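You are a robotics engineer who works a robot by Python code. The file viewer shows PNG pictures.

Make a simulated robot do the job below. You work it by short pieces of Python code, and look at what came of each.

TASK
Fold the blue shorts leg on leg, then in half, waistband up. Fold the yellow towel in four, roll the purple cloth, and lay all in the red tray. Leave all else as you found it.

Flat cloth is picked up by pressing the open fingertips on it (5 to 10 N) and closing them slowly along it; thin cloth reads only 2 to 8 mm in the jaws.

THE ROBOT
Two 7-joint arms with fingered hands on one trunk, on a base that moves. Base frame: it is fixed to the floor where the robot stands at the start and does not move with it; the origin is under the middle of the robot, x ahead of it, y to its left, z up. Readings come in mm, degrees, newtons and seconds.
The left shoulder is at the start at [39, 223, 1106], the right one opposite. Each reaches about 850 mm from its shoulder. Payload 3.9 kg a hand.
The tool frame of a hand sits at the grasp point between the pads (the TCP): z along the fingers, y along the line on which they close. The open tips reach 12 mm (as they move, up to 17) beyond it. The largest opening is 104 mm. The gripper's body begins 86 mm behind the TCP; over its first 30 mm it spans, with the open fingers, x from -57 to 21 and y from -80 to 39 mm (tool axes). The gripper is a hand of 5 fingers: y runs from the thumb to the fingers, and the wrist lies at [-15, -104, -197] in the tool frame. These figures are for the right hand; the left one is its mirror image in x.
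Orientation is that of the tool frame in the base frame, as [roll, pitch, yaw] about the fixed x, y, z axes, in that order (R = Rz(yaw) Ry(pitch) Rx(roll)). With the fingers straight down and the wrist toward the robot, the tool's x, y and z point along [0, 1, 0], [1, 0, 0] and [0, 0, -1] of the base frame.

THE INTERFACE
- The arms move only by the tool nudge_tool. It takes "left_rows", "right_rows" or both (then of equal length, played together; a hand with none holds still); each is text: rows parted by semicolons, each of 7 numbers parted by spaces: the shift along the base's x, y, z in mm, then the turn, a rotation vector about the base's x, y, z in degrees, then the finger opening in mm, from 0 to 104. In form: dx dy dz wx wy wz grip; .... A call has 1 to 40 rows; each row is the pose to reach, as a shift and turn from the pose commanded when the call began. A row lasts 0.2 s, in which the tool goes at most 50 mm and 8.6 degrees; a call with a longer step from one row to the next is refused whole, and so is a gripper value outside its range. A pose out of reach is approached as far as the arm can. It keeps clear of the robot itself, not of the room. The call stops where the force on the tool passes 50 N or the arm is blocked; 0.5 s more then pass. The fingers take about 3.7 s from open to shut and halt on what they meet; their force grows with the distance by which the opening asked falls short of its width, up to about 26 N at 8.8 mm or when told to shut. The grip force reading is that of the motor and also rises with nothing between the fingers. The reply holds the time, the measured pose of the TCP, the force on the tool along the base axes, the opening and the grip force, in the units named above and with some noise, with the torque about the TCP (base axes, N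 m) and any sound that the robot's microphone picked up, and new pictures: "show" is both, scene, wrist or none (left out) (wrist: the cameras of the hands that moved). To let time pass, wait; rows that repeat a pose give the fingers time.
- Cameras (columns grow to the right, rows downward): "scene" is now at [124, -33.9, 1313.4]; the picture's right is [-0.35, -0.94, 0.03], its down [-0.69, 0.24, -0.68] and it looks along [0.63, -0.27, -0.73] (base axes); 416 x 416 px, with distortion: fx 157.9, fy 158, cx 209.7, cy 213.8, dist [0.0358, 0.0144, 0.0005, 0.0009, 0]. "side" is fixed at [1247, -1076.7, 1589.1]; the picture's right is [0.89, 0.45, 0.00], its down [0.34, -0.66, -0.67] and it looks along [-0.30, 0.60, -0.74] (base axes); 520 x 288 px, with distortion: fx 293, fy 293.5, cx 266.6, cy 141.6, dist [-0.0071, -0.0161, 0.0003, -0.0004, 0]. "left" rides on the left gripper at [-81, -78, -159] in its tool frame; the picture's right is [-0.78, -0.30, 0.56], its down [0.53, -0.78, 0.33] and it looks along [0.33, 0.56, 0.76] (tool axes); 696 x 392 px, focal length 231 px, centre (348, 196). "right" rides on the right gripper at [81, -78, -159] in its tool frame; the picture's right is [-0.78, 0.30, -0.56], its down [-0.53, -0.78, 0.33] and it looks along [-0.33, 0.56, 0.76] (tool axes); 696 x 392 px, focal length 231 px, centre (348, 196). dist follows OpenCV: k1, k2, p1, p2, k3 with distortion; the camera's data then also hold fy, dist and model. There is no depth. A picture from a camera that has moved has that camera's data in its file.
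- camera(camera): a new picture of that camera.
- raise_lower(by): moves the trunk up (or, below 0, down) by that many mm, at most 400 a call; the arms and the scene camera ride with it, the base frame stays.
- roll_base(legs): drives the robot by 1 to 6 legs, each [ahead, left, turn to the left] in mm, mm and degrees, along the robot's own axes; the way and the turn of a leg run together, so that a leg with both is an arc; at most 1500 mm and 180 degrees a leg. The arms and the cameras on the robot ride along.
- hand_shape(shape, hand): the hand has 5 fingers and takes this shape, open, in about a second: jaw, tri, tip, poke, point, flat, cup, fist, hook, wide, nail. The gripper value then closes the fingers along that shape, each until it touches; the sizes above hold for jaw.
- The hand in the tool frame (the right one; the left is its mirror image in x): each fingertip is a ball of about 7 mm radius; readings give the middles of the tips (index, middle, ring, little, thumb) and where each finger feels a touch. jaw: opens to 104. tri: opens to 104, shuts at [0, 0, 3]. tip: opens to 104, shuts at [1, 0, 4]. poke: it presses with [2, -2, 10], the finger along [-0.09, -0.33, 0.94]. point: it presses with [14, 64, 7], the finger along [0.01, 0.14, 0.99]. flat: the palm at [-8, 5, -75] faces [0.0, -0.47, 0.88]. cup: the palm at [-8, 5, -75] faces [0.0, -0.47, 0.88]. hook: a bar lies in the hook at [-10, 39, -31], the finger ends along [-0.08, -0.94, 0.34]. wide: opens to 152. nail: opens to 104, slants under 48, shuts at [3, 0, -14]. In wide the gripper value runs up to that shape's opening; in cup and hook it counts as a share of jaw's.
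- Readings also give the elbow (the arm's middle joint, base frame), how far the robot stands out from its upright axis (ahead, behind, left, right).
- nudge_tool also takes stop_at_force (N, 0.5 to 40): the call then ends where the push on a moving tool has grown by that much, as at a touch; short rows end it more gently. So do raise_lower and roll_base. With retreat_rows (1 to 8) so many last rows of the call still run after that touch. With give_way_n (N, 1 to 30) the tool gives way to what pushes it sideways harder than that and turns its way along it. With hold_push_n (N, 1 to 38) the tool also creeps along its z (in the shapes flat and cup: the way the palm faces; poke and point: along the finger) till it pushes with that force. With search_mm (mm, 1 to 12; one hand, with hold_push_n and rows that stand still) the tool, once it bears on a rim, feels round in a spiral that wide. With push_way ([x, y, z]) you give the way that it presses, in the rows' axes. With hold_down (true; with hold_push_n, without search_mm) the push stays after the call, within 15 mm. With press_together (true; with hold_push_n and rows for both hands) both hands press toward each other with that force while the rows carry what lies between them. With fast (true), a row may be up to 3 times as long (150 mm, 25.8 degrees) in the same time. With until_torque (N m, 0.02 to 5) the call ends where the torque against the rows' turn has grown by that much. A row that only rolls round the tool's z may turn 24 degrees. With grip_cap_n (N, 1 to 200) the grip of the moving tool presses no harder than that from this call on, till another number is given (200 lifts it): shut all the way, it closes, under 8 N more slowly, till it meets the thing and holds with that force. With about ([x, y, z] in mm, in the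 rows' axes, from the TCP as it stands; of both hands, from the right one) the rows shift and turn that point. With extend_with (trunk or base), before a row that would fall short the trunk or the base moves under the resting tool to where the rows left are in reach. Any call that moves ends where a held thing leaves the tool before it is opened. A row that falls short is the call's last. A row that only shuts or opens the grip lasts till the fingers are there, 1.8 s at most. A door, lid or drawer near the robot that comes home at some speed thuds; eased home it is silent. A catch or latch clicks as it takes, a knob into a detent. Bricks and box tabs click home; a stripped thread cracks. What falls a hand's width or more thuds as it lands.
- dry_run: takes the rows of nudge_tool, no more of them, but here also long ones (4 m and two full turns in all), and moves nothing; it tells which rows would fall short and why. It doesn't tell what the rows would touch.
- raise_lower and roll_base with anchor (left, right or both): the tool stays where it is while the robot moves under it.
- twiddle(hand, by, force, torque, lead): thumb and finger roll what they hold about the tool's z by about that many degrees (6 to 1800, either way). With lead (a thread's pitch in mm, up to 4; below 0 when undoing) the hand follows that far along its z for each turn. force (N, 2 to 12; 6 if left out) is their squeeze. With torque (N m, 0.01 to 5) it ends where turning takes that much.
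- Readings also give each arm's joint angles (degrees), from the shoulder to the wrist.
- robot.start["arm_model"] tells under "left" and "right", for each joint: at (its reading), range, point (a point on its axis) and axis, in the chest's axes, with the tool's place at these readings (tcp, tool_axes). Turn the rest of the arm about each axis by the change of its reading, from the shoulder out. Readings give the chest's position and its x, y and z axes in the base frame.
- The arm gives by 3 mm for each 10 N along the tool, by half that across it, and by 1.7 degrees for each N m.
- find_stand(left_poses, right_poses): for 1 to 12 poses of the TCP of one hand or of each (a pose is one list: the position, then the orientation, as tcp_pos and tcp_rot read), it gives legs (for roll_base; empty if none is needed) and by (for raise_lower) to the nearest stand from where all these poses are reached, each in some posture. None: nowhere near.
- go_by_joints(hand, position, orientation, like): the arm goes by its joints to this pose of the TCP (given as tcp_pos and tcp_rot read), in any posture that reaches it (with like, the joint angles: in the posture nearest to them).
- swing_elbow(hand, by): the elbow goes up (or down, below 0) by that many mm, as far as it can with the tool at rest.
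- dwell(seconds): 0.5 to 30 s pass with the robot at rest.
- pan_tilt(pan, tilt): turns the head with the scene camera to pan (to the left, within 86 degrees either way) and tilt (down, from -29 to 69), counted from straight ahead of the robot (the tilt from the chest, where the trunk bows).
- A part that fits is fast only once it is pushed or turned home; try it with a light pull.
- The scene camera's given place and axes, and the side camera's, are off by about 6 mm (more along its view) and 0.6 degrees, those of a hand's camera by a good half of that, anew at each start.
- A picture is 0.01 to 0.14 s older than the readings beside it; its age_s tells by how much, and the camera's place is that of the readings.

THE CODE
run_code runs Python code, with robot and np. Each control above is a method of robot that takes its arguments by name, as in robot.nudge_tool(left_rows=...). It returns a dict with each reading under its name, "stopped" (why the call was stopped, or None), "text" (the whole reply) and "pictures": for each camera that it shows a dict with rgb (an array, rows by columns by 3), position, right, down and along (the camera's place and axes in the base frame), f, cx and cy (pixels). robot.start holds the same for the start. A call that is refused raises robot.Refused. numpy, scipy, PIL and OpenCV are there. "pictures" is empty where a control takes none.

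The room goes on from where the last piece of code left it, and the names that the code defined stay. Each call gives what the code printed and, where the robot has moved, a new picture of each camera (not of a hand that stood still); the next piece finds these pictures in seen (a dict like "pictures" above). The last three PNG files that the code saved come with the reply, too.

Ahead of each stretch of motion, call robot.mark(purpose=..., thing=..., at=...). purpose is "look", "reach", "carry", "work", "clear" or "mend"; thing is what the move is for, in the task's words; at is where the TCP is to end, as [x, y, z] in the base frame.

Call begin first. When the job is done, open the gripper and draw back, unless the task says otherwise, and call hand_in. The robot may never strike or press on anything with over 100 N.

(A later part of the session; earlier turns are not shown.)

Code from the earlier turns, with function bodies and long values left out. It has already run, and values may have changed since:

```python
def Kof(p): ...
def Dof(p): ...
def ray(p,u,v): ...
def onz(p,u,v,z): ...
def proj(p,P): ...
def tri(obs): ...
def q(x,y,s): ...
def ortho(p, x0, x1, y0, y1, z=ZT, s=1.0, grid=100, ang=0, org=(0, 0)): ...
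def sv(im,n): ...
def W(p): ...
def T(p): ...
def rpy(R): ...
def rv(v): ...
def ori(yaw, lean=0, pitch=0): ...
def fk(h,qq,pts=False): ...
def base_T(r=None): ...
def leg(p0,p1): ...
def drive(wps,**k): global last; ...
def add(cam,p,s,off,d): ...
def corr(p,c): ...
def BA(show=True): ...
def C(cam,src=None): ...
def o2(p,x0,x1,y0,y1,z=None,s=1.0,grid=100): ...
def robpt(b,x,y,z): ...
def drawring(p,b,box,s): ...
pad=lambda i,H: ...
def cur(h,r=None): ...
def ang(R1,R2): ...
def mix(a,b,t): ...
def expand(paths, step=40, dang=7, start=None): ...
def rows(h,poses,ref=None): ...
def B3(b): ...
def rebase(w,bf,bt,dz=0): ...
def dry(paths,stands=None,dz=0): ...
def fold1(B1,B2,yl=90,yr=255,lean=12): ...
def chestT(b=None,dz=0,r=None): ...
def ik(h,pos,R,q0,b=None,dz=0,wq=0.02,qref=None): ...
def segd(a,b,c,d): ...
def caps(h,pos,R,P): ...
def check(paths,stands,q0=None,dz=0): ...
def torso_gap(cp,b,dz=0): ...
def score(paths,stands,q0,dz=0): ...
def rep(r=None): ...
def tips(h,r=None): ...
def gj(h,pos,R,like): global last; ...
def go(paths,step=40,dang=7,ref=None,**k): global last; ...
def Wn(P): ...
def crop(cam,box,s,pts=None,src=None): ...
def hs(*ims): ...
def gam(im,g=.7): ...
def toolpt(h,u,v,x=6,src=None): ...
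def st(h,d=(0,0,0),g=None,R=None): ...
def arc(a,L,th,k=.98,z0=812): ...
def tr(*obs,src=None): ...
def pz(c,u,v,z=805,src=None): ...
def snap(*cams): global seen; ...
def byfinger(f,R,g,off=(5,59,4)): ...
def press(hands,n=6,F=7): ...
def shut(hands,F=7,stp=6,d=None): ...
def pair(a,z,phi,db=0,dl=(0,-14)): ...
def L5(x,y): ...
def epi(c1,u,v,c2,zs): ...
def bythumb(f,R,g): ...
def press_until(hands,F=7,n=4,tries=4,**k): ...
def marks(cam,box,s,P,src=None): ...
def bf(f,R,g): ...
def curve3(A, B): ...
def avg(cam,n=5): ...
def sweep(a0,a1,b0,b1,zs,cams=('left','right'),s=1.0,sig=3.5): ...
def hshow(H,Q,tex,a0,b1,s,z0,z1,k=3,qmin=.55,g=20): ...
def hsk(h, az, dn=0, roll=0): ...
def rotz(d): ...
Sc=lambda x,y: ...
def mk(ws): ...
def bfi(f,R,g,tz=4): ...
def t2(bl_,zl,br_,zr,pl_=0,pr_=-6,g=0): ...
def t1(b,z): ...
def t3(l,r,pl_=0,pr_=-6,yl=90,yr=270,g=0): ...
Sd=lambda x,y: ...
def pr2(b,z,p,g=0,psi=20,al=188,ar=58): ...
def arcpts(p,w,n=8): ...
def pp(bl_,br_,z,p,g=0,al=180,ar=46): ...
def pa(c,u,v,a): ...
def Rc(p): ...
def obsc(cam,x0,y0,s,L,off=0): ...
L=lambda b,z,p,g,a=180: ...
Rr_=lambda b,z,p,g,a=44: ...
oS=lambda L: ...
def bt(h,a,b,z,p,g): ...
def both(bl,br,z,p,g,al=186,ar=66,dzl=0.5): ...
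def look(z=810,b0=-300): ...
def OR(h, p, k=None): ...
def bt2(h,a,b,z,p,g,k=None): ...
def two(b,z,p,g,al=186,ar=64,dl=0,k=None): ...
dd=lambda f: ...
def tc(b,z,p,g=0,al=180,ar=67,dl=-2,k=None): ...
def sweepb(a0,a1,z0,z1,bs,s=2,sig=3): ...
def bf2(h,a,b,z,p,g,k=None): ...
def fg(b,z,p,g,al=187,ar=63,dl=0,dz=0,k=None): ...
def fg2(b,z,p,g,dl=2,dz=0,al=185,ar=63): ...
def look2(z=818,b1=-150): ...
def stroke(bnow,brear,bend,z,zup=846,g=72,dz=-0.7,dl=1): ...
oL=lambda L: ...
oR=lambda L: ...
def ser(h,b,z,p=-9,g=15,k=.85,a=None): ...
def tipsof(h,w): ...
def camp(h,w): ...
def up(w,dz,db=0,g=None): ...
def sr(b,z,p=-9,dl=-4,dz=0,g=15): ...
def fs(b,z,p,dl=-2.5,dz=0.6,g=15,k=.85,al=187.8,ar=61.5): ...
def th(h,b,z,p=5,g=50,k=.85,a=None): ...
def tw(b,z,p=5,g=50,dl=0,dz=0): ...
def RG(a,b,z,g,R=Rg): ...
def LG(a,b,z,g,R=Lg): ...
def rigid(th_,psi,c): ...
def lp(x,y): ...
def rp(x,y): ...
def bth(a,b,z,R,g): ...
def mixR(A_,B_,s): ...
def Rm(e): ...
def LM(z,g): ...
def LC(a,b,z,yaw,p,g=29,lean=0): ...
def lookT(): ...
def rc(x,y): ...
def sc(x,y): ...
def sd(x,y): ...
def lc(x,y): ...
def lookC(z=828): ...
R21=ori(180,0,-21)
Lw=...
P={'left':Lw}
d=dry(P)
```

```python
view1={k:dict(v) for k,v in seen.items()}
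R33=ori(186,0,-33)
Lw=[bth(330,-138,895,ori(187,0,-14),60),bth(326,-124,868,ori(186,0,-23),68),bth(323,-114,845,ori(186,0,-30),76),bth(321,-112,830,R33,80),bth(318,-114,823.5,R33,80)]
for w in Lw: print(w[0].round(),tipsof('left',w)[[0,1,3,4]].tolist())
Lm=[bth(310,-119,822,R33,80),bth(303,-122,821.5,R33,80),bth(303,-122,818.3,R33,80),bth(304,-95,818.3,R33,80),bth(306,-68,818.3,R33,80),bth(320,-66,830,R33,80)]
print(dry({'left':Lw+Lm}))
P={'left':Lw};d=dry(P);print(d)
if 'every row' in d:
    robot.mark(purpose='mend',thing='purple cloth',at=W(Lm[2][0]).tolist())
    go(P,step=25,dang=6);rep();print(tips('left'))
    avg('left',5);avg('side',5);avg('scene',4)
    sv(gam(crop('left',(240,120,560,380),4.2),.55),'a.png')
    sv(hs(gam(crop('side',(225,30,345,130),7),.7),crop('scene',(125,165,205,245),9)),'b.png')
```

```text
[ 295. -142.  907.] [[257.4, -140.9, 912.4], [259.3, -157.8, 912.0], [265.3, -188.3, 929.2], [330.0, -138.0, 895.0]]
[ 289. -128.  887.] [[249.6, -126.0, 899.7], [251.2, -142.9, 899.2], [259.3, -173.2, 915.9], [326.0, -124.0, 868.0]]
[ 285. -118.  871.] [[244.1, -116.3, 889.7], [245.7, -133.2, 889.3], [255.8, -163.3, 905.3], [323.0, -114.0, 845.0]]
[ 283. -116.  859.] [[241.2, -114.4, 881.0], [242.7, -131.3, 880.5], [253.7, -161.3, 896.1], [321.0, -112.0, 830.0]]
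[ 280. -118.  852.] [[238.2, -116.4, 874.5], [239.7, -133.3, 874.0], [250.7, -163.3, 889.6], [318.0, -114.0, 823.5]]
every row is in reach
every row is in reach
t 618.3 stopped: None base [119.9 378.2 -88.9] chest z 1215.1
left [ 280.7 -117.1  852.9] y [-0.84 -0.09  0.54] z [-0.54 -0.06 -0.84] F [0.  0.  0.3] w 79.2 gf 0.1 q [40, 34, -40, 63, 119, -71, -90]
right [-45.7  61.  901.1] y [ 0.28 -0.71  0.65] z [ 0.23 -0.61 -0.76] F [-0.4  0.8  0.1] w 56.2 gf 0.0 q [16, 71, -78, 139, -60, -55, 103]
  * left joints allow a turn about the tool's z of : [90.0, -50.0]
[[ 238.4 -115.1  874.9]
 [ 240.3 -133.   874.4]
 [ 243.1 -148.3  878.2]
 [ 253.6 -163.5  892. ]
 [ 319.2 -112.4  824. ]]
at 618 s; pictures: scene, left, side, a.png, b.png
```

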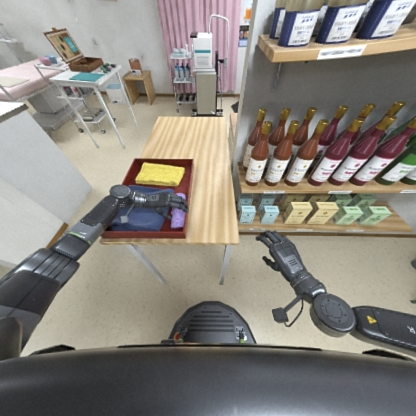

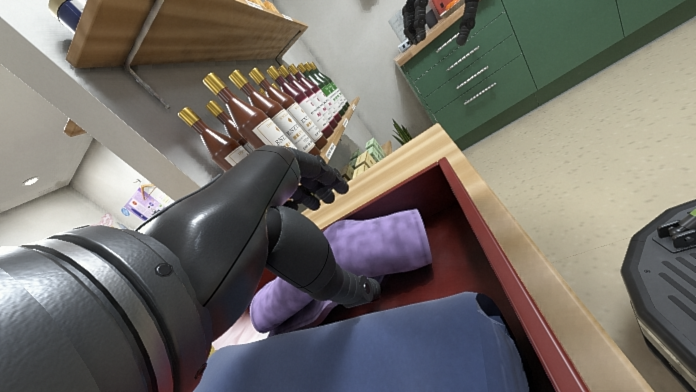

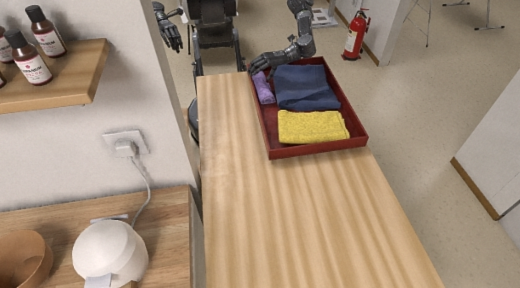

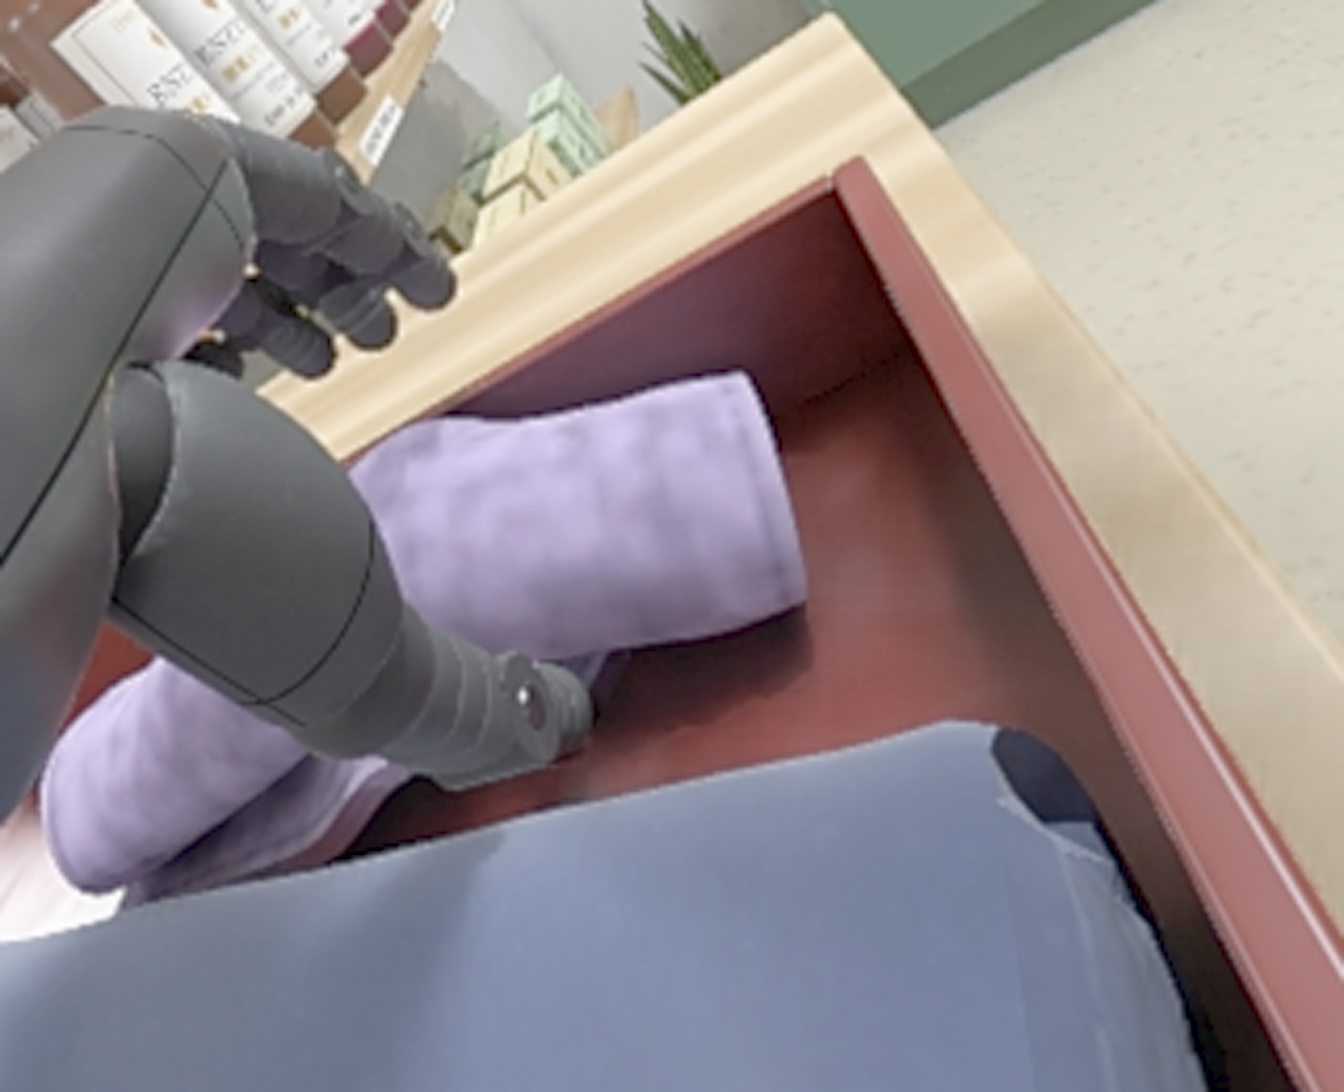

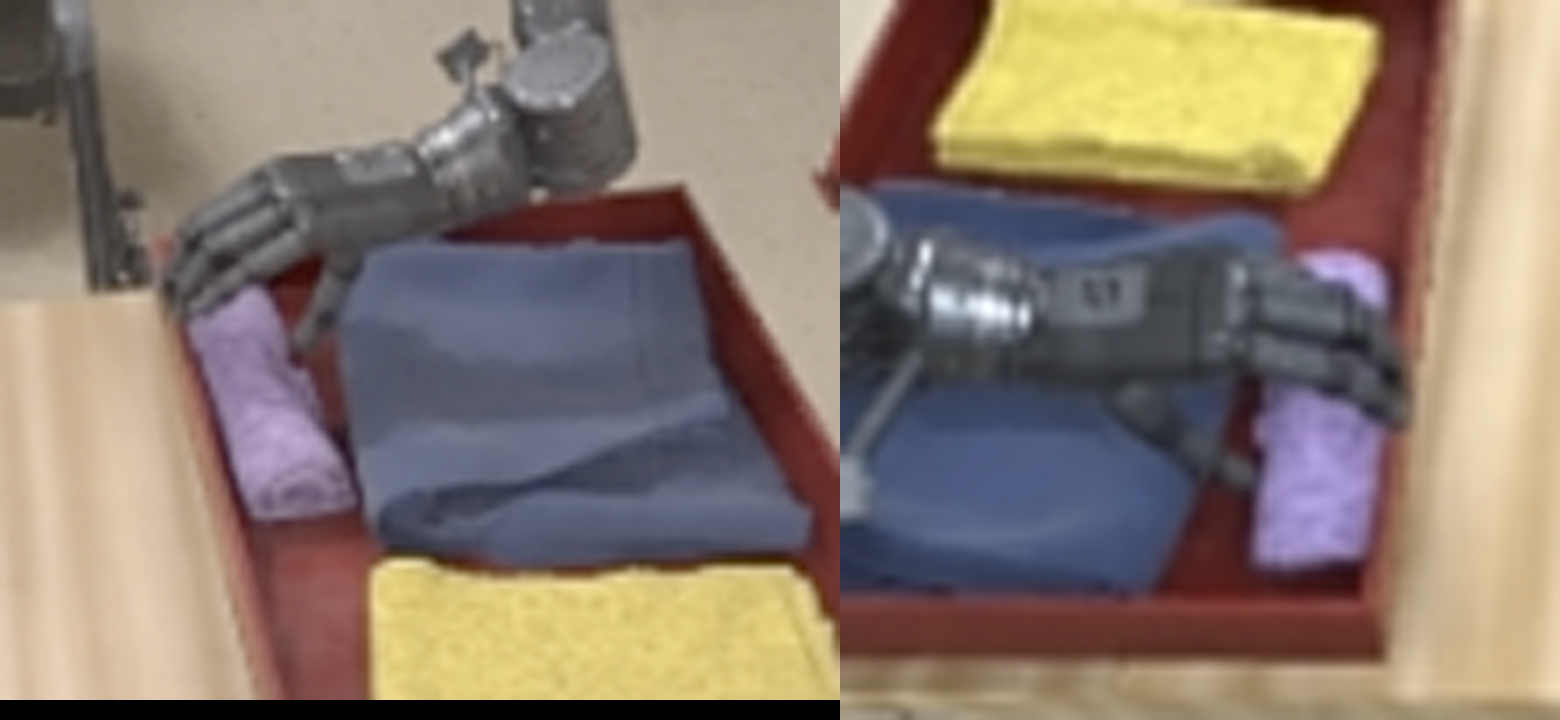

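```python
for x,y in [(628,652),(597,716),(607,655)]: print(pz('left',240+x/4.2-.5,120+y/4.2-.5,807),pz('left',240+x/4.2-.5,120+y/4.2-.5,812))
Lm=[bth(311,-119,822.5,R33,80),bth(302,-122.5,822,R33,80),bth(301.5,-122.5,818.3,R33,80),bth(301.5,-117,818,R33,80),bth(302,-108,818,R33,80),bth(302.5,-97,818,R33,80)]
P={'left':Lm};d=dry(P);print(d)
def lookM():
    avg('left',5);avg('side',5);avg('scene',4);avg('right',3)
    sv(gam(crop('left',(240,120,560,380),4.2),.55),'a.png')
    sv(hs(gam(crop('side',(243,55,303,112),11),.7),gam(crop('right',(140,60,240,140),8),.8)),'b.png')
if 'every row' in d:
    go(P);rep();print(tips('left'));lookM()
```

```text
[ 292.7 -108.8  807. ] [ 297.6 -105.5  812. ]
[ 305.1 -116.3  807. ] [ 309.5 -112.7  812. ]
[ 291.3 -113.9  807. ] [ 296.3 -110.5  812. ]
every row is in reach
t 620.0 stopped: None base [119.9 378.2 -88.9] chest z 1215.1
left [ 264.3 -100.9  846.6] y [-0.84 -0.09  0.54] z [-0.54 -0.06 -0.84] F [-0.1 -0.4  0.8] w 78.8 gf 0.0 q [37, 35, -40, 69, 118, -68, -88]
right [-45.6  61.3 901.2] y [ 0.28 -0.71  0.65] z [ 0.23 -0.61 -0.76] F [-0.5  0.7  0.2] w 56.2 gf 0.1 q [16, 71, -78, 139, -60, -55, 103]
  * left joints allow a turn about the tool's z of : [100.0, -50.0]
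[[ 222.   -98.9  868.5]
 [ 224.  -116.8  868.1]
 [ 226.7 -132.1  871.9]
 [ 237.3 -147.3  885.7]
 [ 302.5  -97.2  818.6]]
at 620 s; pictures: scene, left, side, a.png, b.png
```

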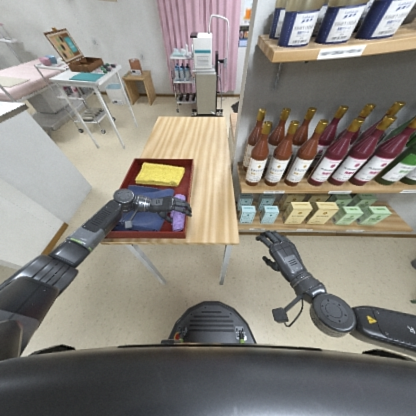

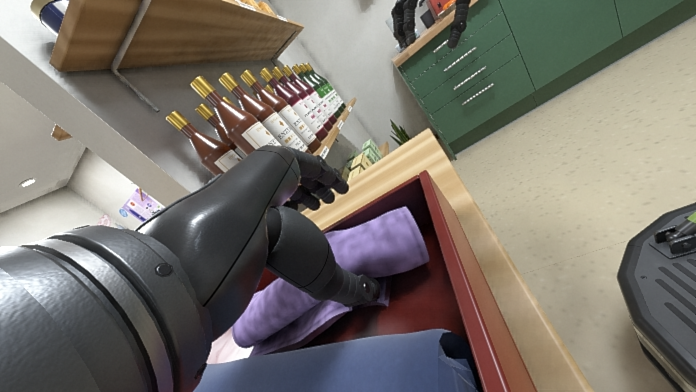

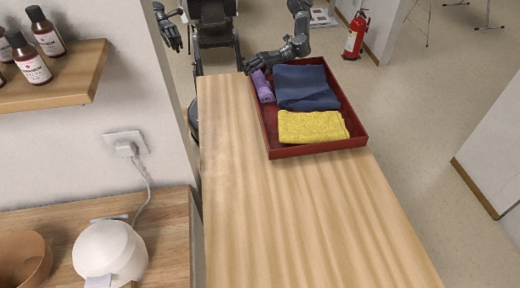

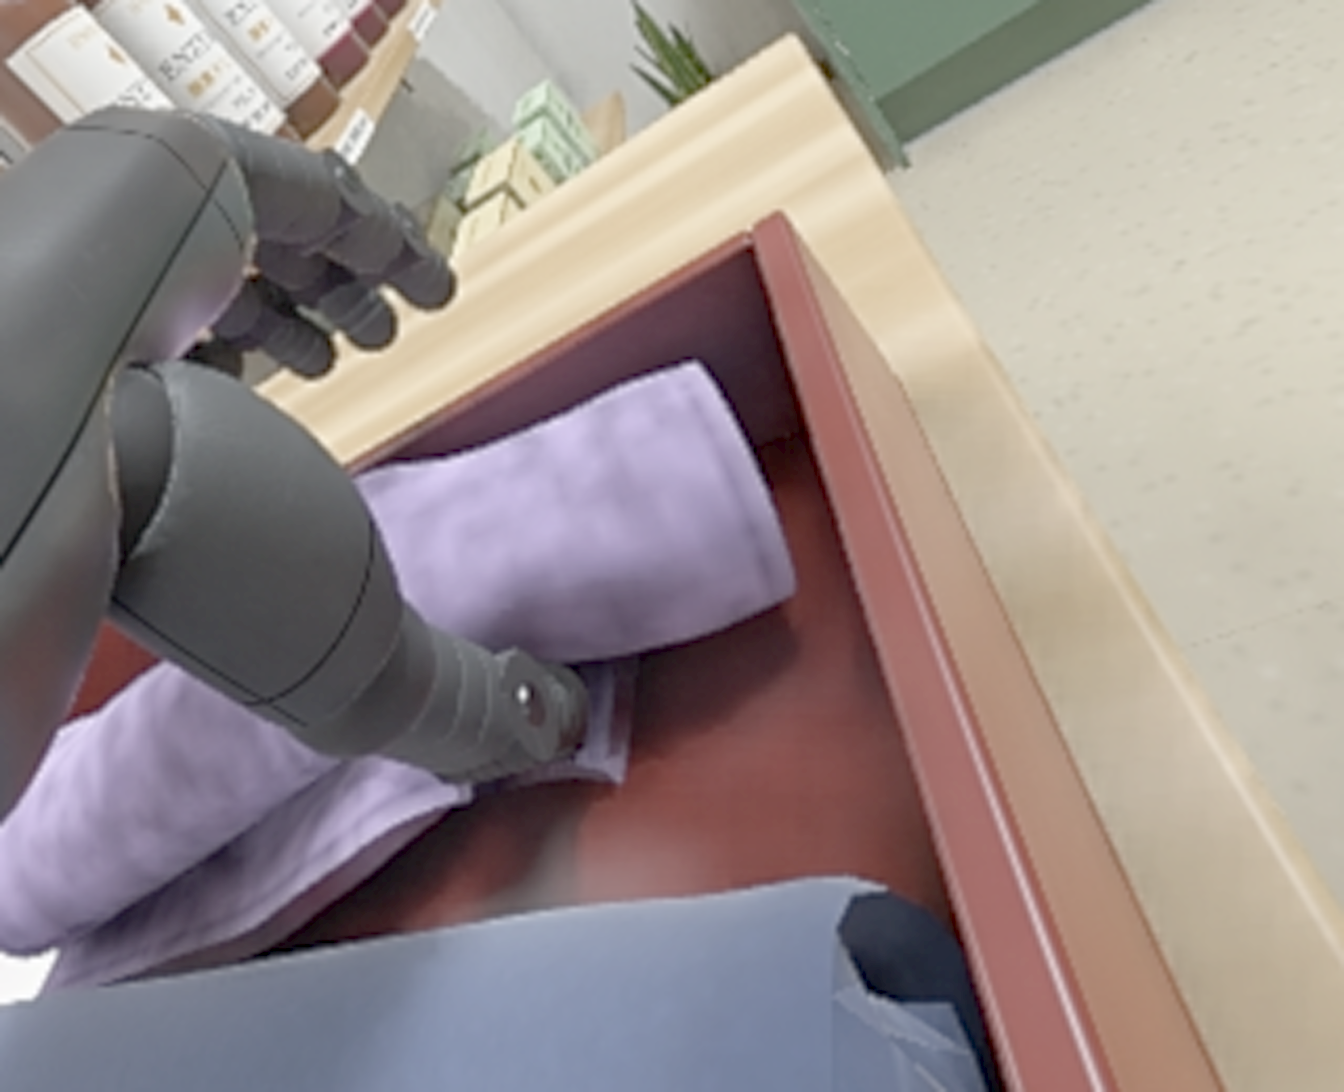

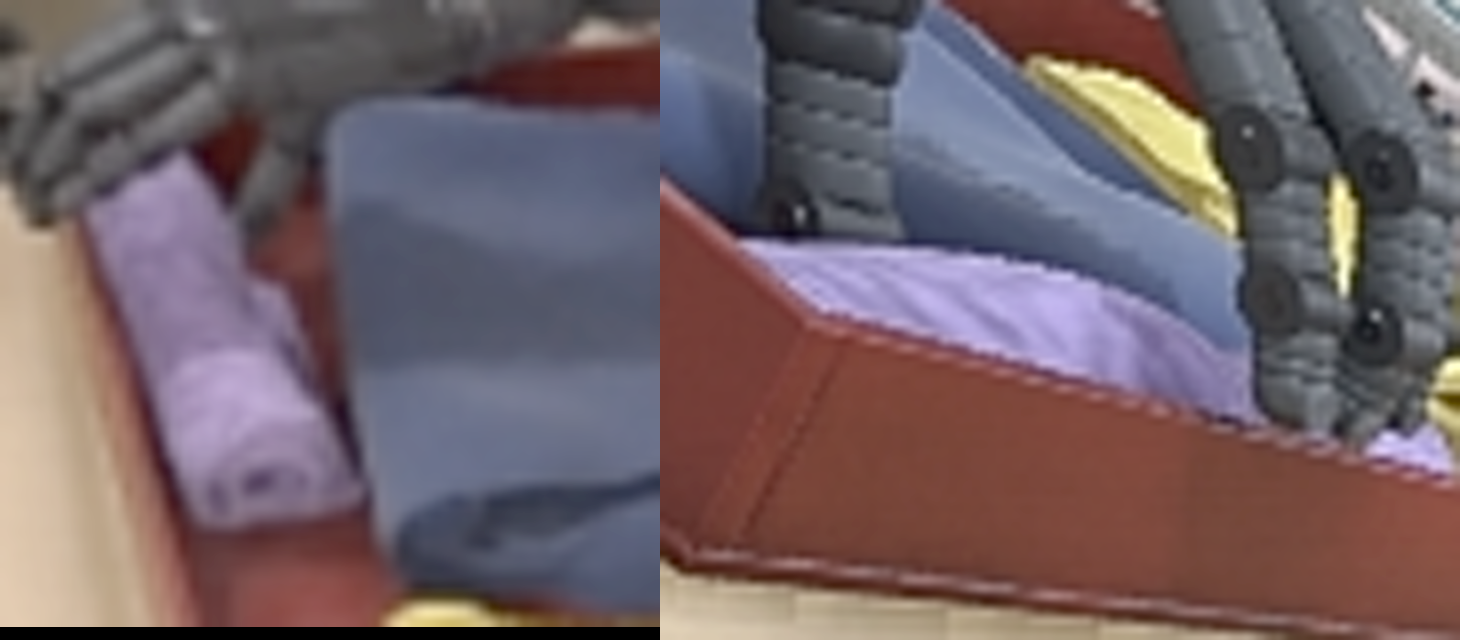

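```python
def lm(x,y,z): return pz('left',240+x/4.2-.5,120+y/4.2-.5,z)
print('corner',lm(625,784,807),'roll end',lm(793,592,822),lm(697,362,845),'fold',lm(470,792,822),'far edge',lm(270,952,807))
Lm=[bth(303,-87,818,R33,80),bth(303.5,-77,818,R33,80),bth(304,-68,818,R33,80)]
P={'left':Lm};d=dry(P);print(d)
if 'every row' in d:
    go(P);rep();print(tips('left'));lookM()
```

```text
corner [309.8 -89.6 807. ] roll end [298.4 -47.7 822. ] [262.  -47.6 845. ] fold [ 313.4 -111.4  822. ] far edge [ 320.5 -173.9  807. ]
every row is in reach
t 621.2 stopped: None base [119.9 378.2 -88.9] chest z 1215.3
left [266.3 -71.8 847. ] y [-0.83 -0.09  0.55] z [-0.54 -0.06 -0.84] F [-0.3 -0.2  1.5] w 81.4 gf 0.1 q [32, 39, -40, 76, 120, -65, -87]
right [-45.6  61.4 901.2] y [ 0.28 -0.71  0.65] z [ 0.23 -0.61 -0.76] F [-0.5  0.7  0. ] w 56.2 gf 0.0 q [16, 71, -78, 139, -60, -55, 104]
  * left joints allow a turn about the tool's z of : [110.0, -40.0]
[[ 224.1  -69.7  869.2]
 [ 226.1  -87.6  868.8]
 [ 228.9 -102.9  872.5]
 [ 239.5 -118.1  886.2]
 [ 304.7  -66.5  818.2]]
at 621 s; pictures: scene, left, side, a.png, b.png
```

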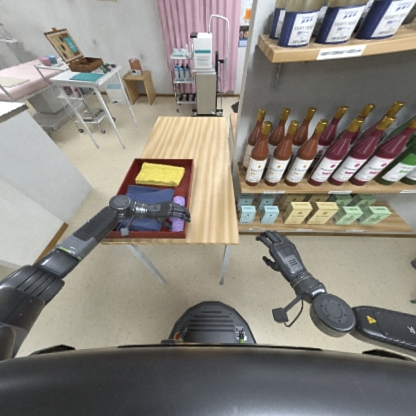

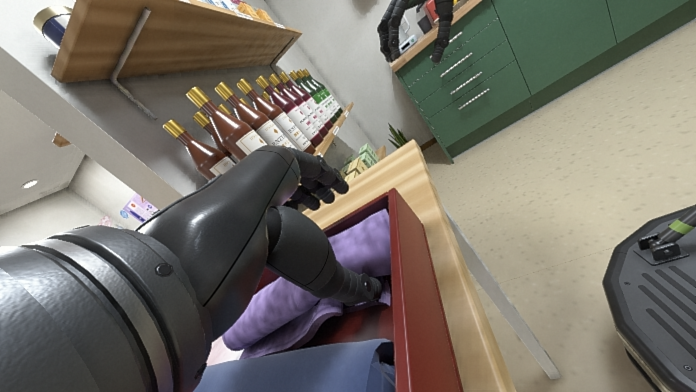

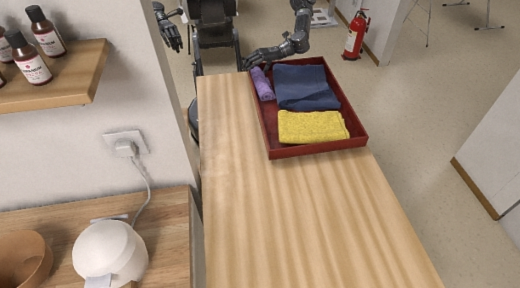

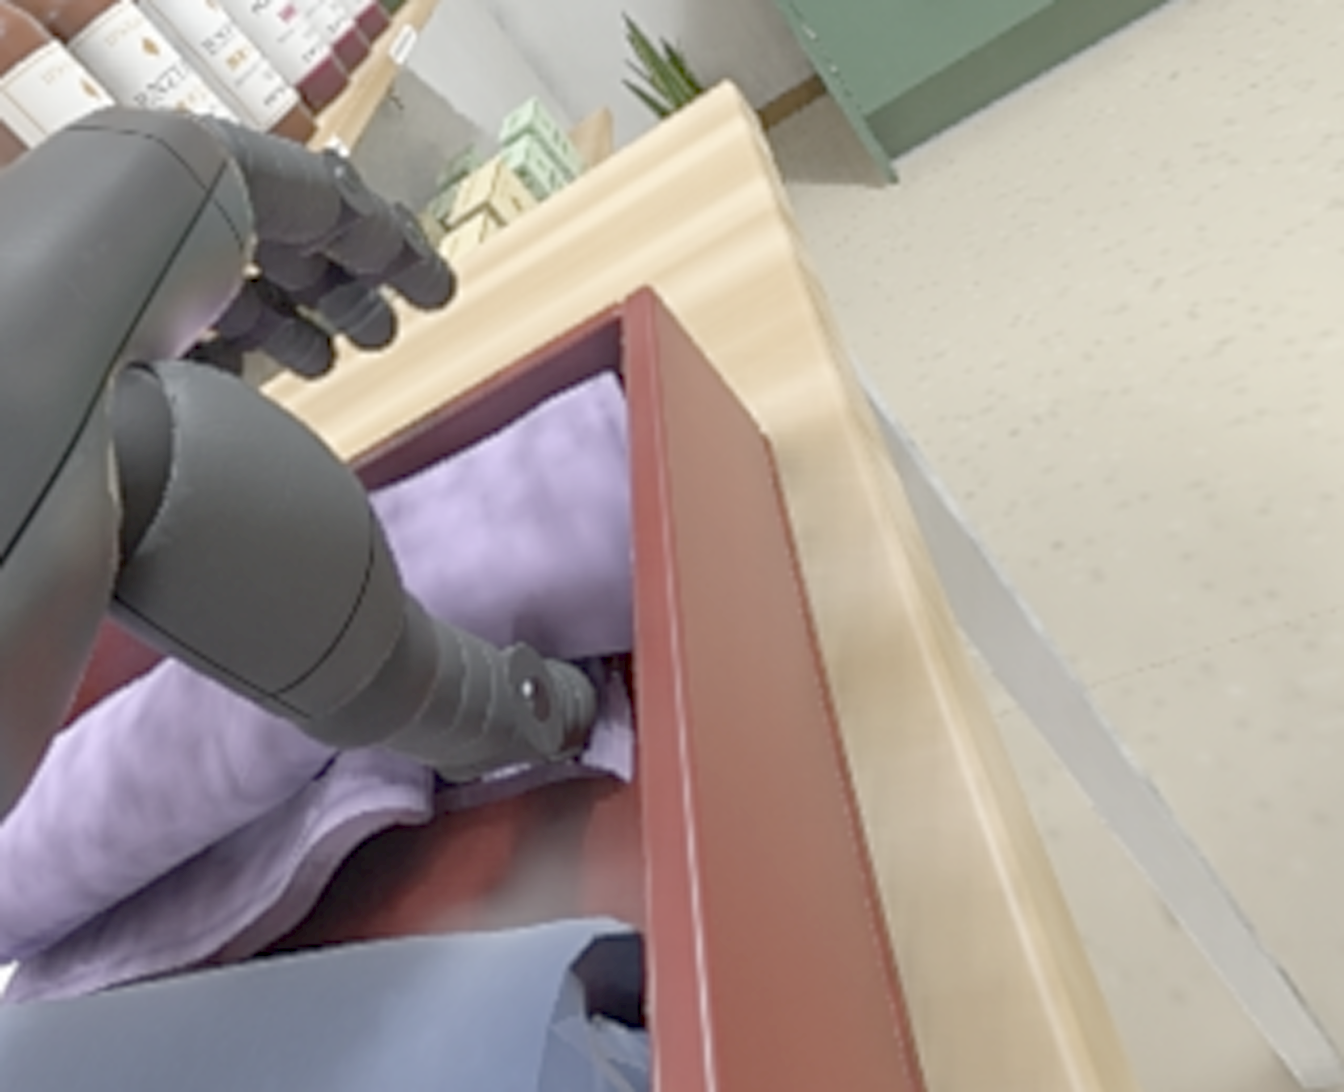

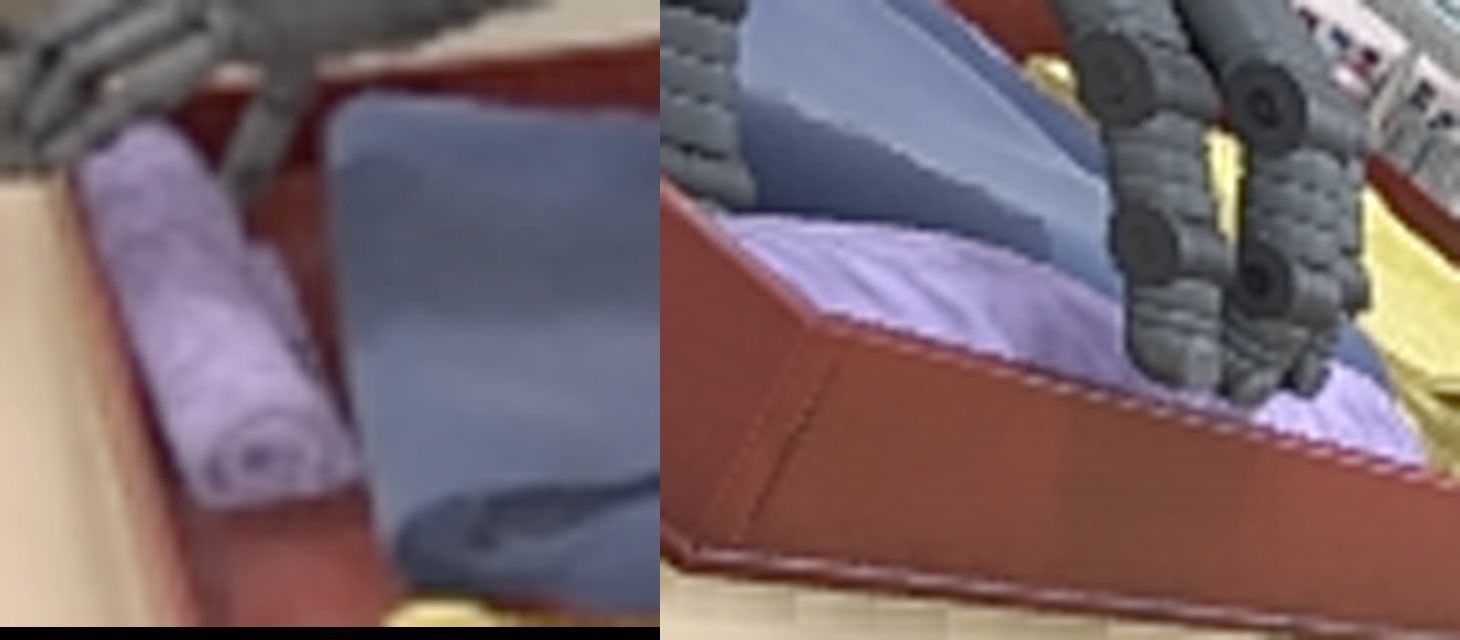

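```python
print('corner',lm(628,782,807),'roll end',lm(615,372,845),'fold',lm(432,805,820),'far edge',lm(270,952,807))
Lm=[bth(304.5,-59,818,ori(182,0,-33),80),bth(305,-50,818,ori(178,0,-33),80)]
P={'left':Lm};d=dry(P);print(d)
if 'every row' in d:
    go(P,stop_at_force=5);rep();print(tips('left'));lookM()
```

```text
corner [311.3 -60.  807. ] roll end [252.2 -36.6 845. ] fold [313.4 -93.1 820. ] far edge [ 322.2 -144.8  807. ]
every row is in reach
t 622.7 stopped: None base [119.9 378.2 -88.9] chest z 1215.3
left [267.2 -49.7 846.8] y [-0.84  0.04  0.55] z [-0.55  0.02 -0.84] F [ 0.2 -0.7  3. ] w 82.9 gf 0.1 q [34, 39, -41, 75, 121, -73, -91]
right [-45.6  61.5 901.2] y [ 0.28 -0.71  0.65] z [ 0.23 -0.61 -0.76] F [-0.5  0.7  0. ] w 56.2 gf 0.1 q [16, 71, -78, 139, -60, -55, 104]
  * left joints allow a turn about the tool's z of : [100.0, -50.0]
[[225.8 -41.4 869. ]
 [225.1 -59.4 868.7]
 [225.7 -74.9 872.6]
 [234.  -91.4 886.4]
 [305.6 -52.9 817.9]]
at 623 s; pictures: scene, left, side, a.png, b.png
```

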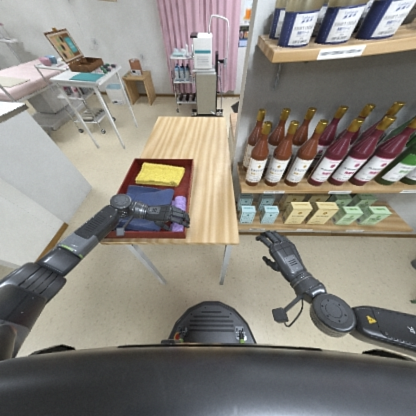

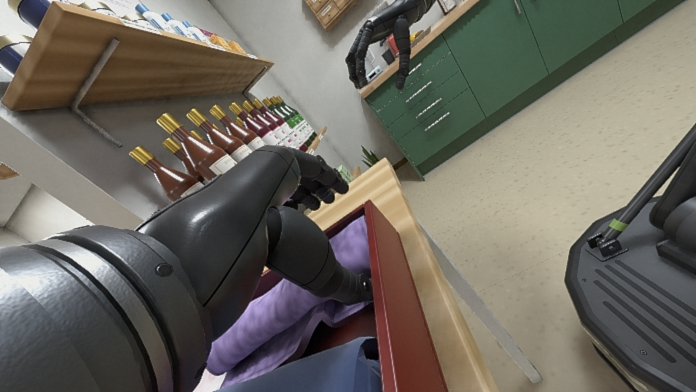

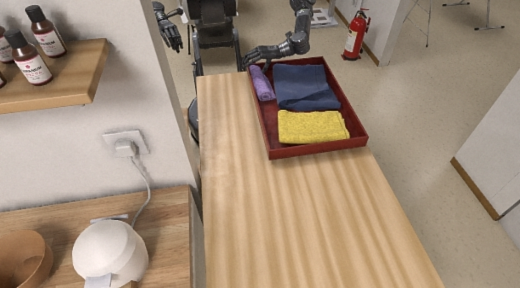

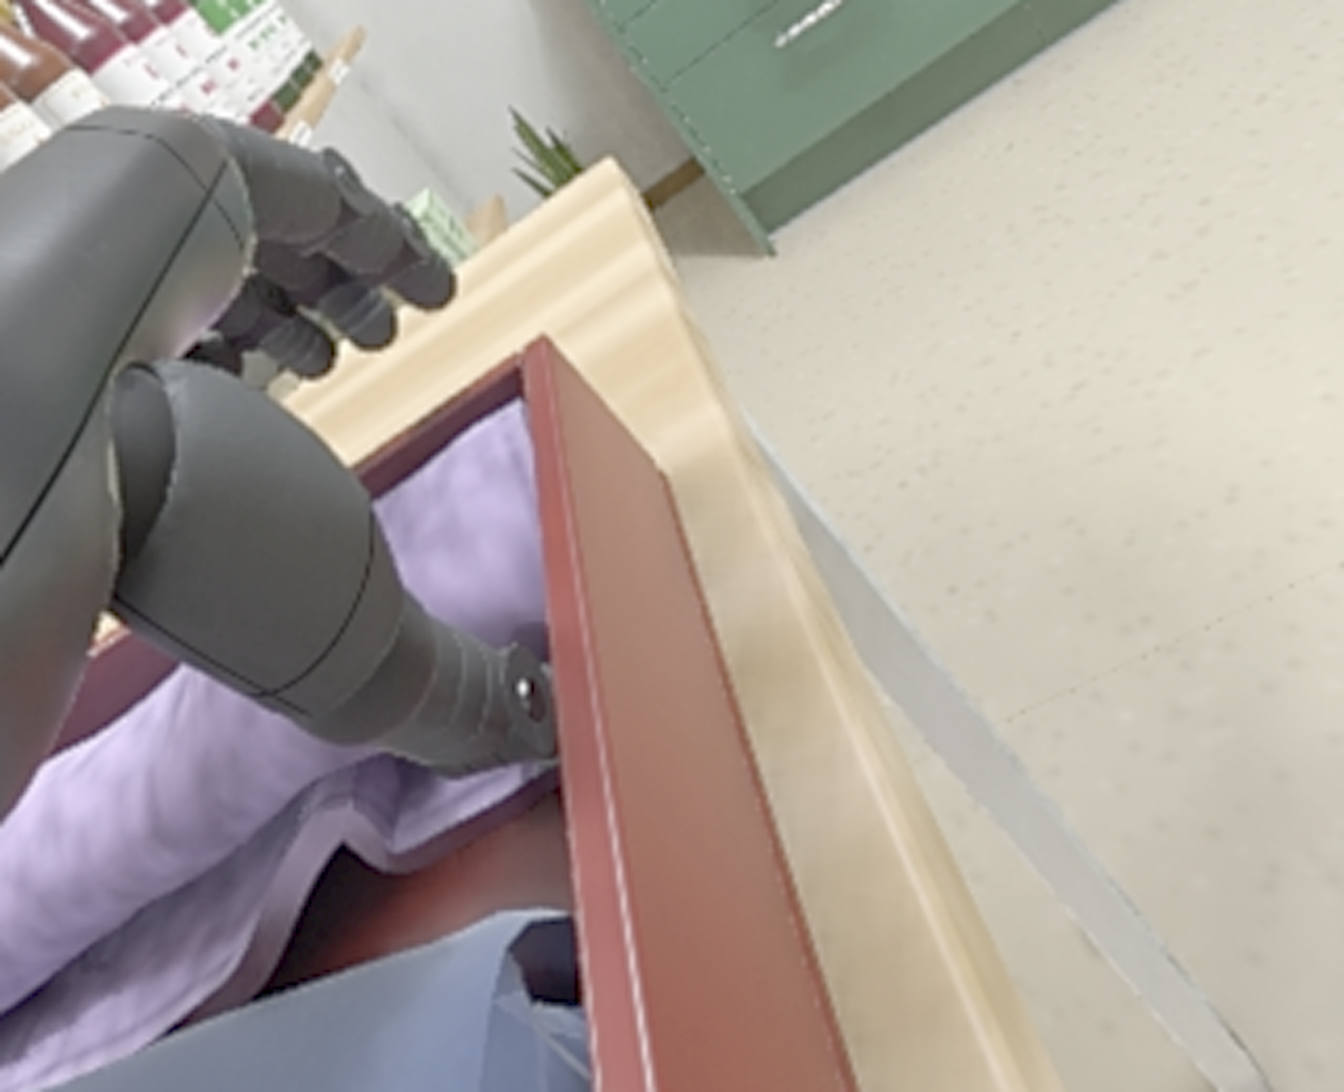

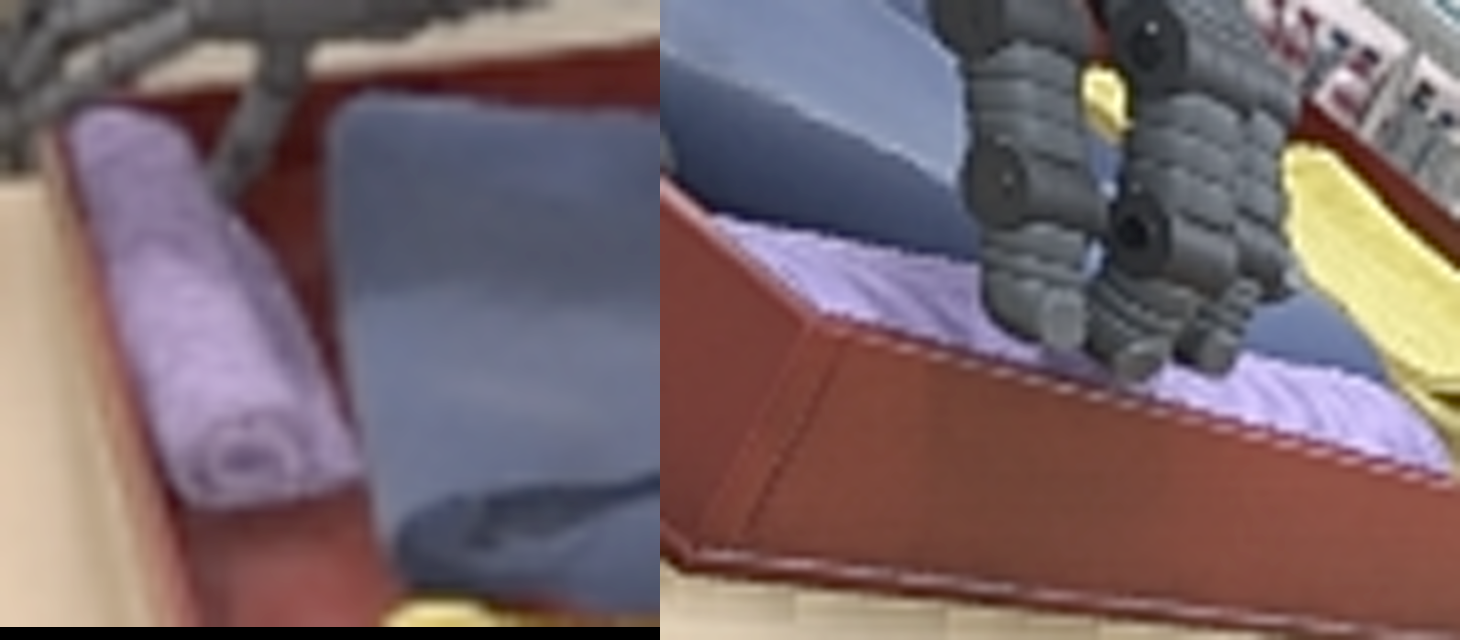

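```python
Lw=[bth(309,-53,822.5,ori(178,0,-33),80),bth(318,-56,828,ori(179,0,-32),80),bth(323,-59,845,ori(181,0,-28),80),bth(326,-66,875,ori(186,0,-20),80),bth(330,-74,915,ori(194,0,-12),80),bth(335,-76,950,ori(202,0,-8),80)]
P={'left':Lw};d=dry(P);print(d)
if 'every row' in d:
    robot.mark(purpose='clear',thing='purple cloth',at=W(Lw[-1][0]).tolist())
    go(P,step=25,dang=6);rep();print(tips('left'))
    avg('left',5);avg('side',8);avg('scene',6);avg('right',3)
    sv(gam(crop('left',(200,150,560,392),3.6),.6),'a.png')
    sv(hs(gam(crop('side',(243,55,303,112),11),.7),gam(crop('scene',(160,182,200,238),11),.9),gam(crop('right',(140,60,240,140),6),.8)),'b.png')
    lookC(826)
```

```text
every row is in reach
t 624.9 stopped: None base [119.9 378.2 -88.9] chest z 1215.7
left [291.1 -93.4 959.2] y [-0.92 -0.37  0.14] z [-0.13 -0.05 -0.99] F [0.1 0.  0.3] w 78.8 gf 0.1 q [52, 50, -50, 99, 91, -63, -34]
right [-45.5  61.3 901.1] y [ 0.28 -0.71  0.65] z [ 0.23 -0.61 -0.76] F [-0.4  0.7  0. ] w 56.2 gf 0.0 q [16, 71, -78, 139, -60, -55, 104]
  * left joints allow a turn about the tool's z of : [150.0, -180.0]
[[ 245.  -105.2  961.7]
 [ 252.  -121.8  961.4]
 [ 257.3 -136.3  965.3]
 [ 265.6 -150.4  981.6]
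 [ 334.6  -76.   949.2]]
at 625 s; pictures: scene, left, side, a.png, b.png, c.png
```

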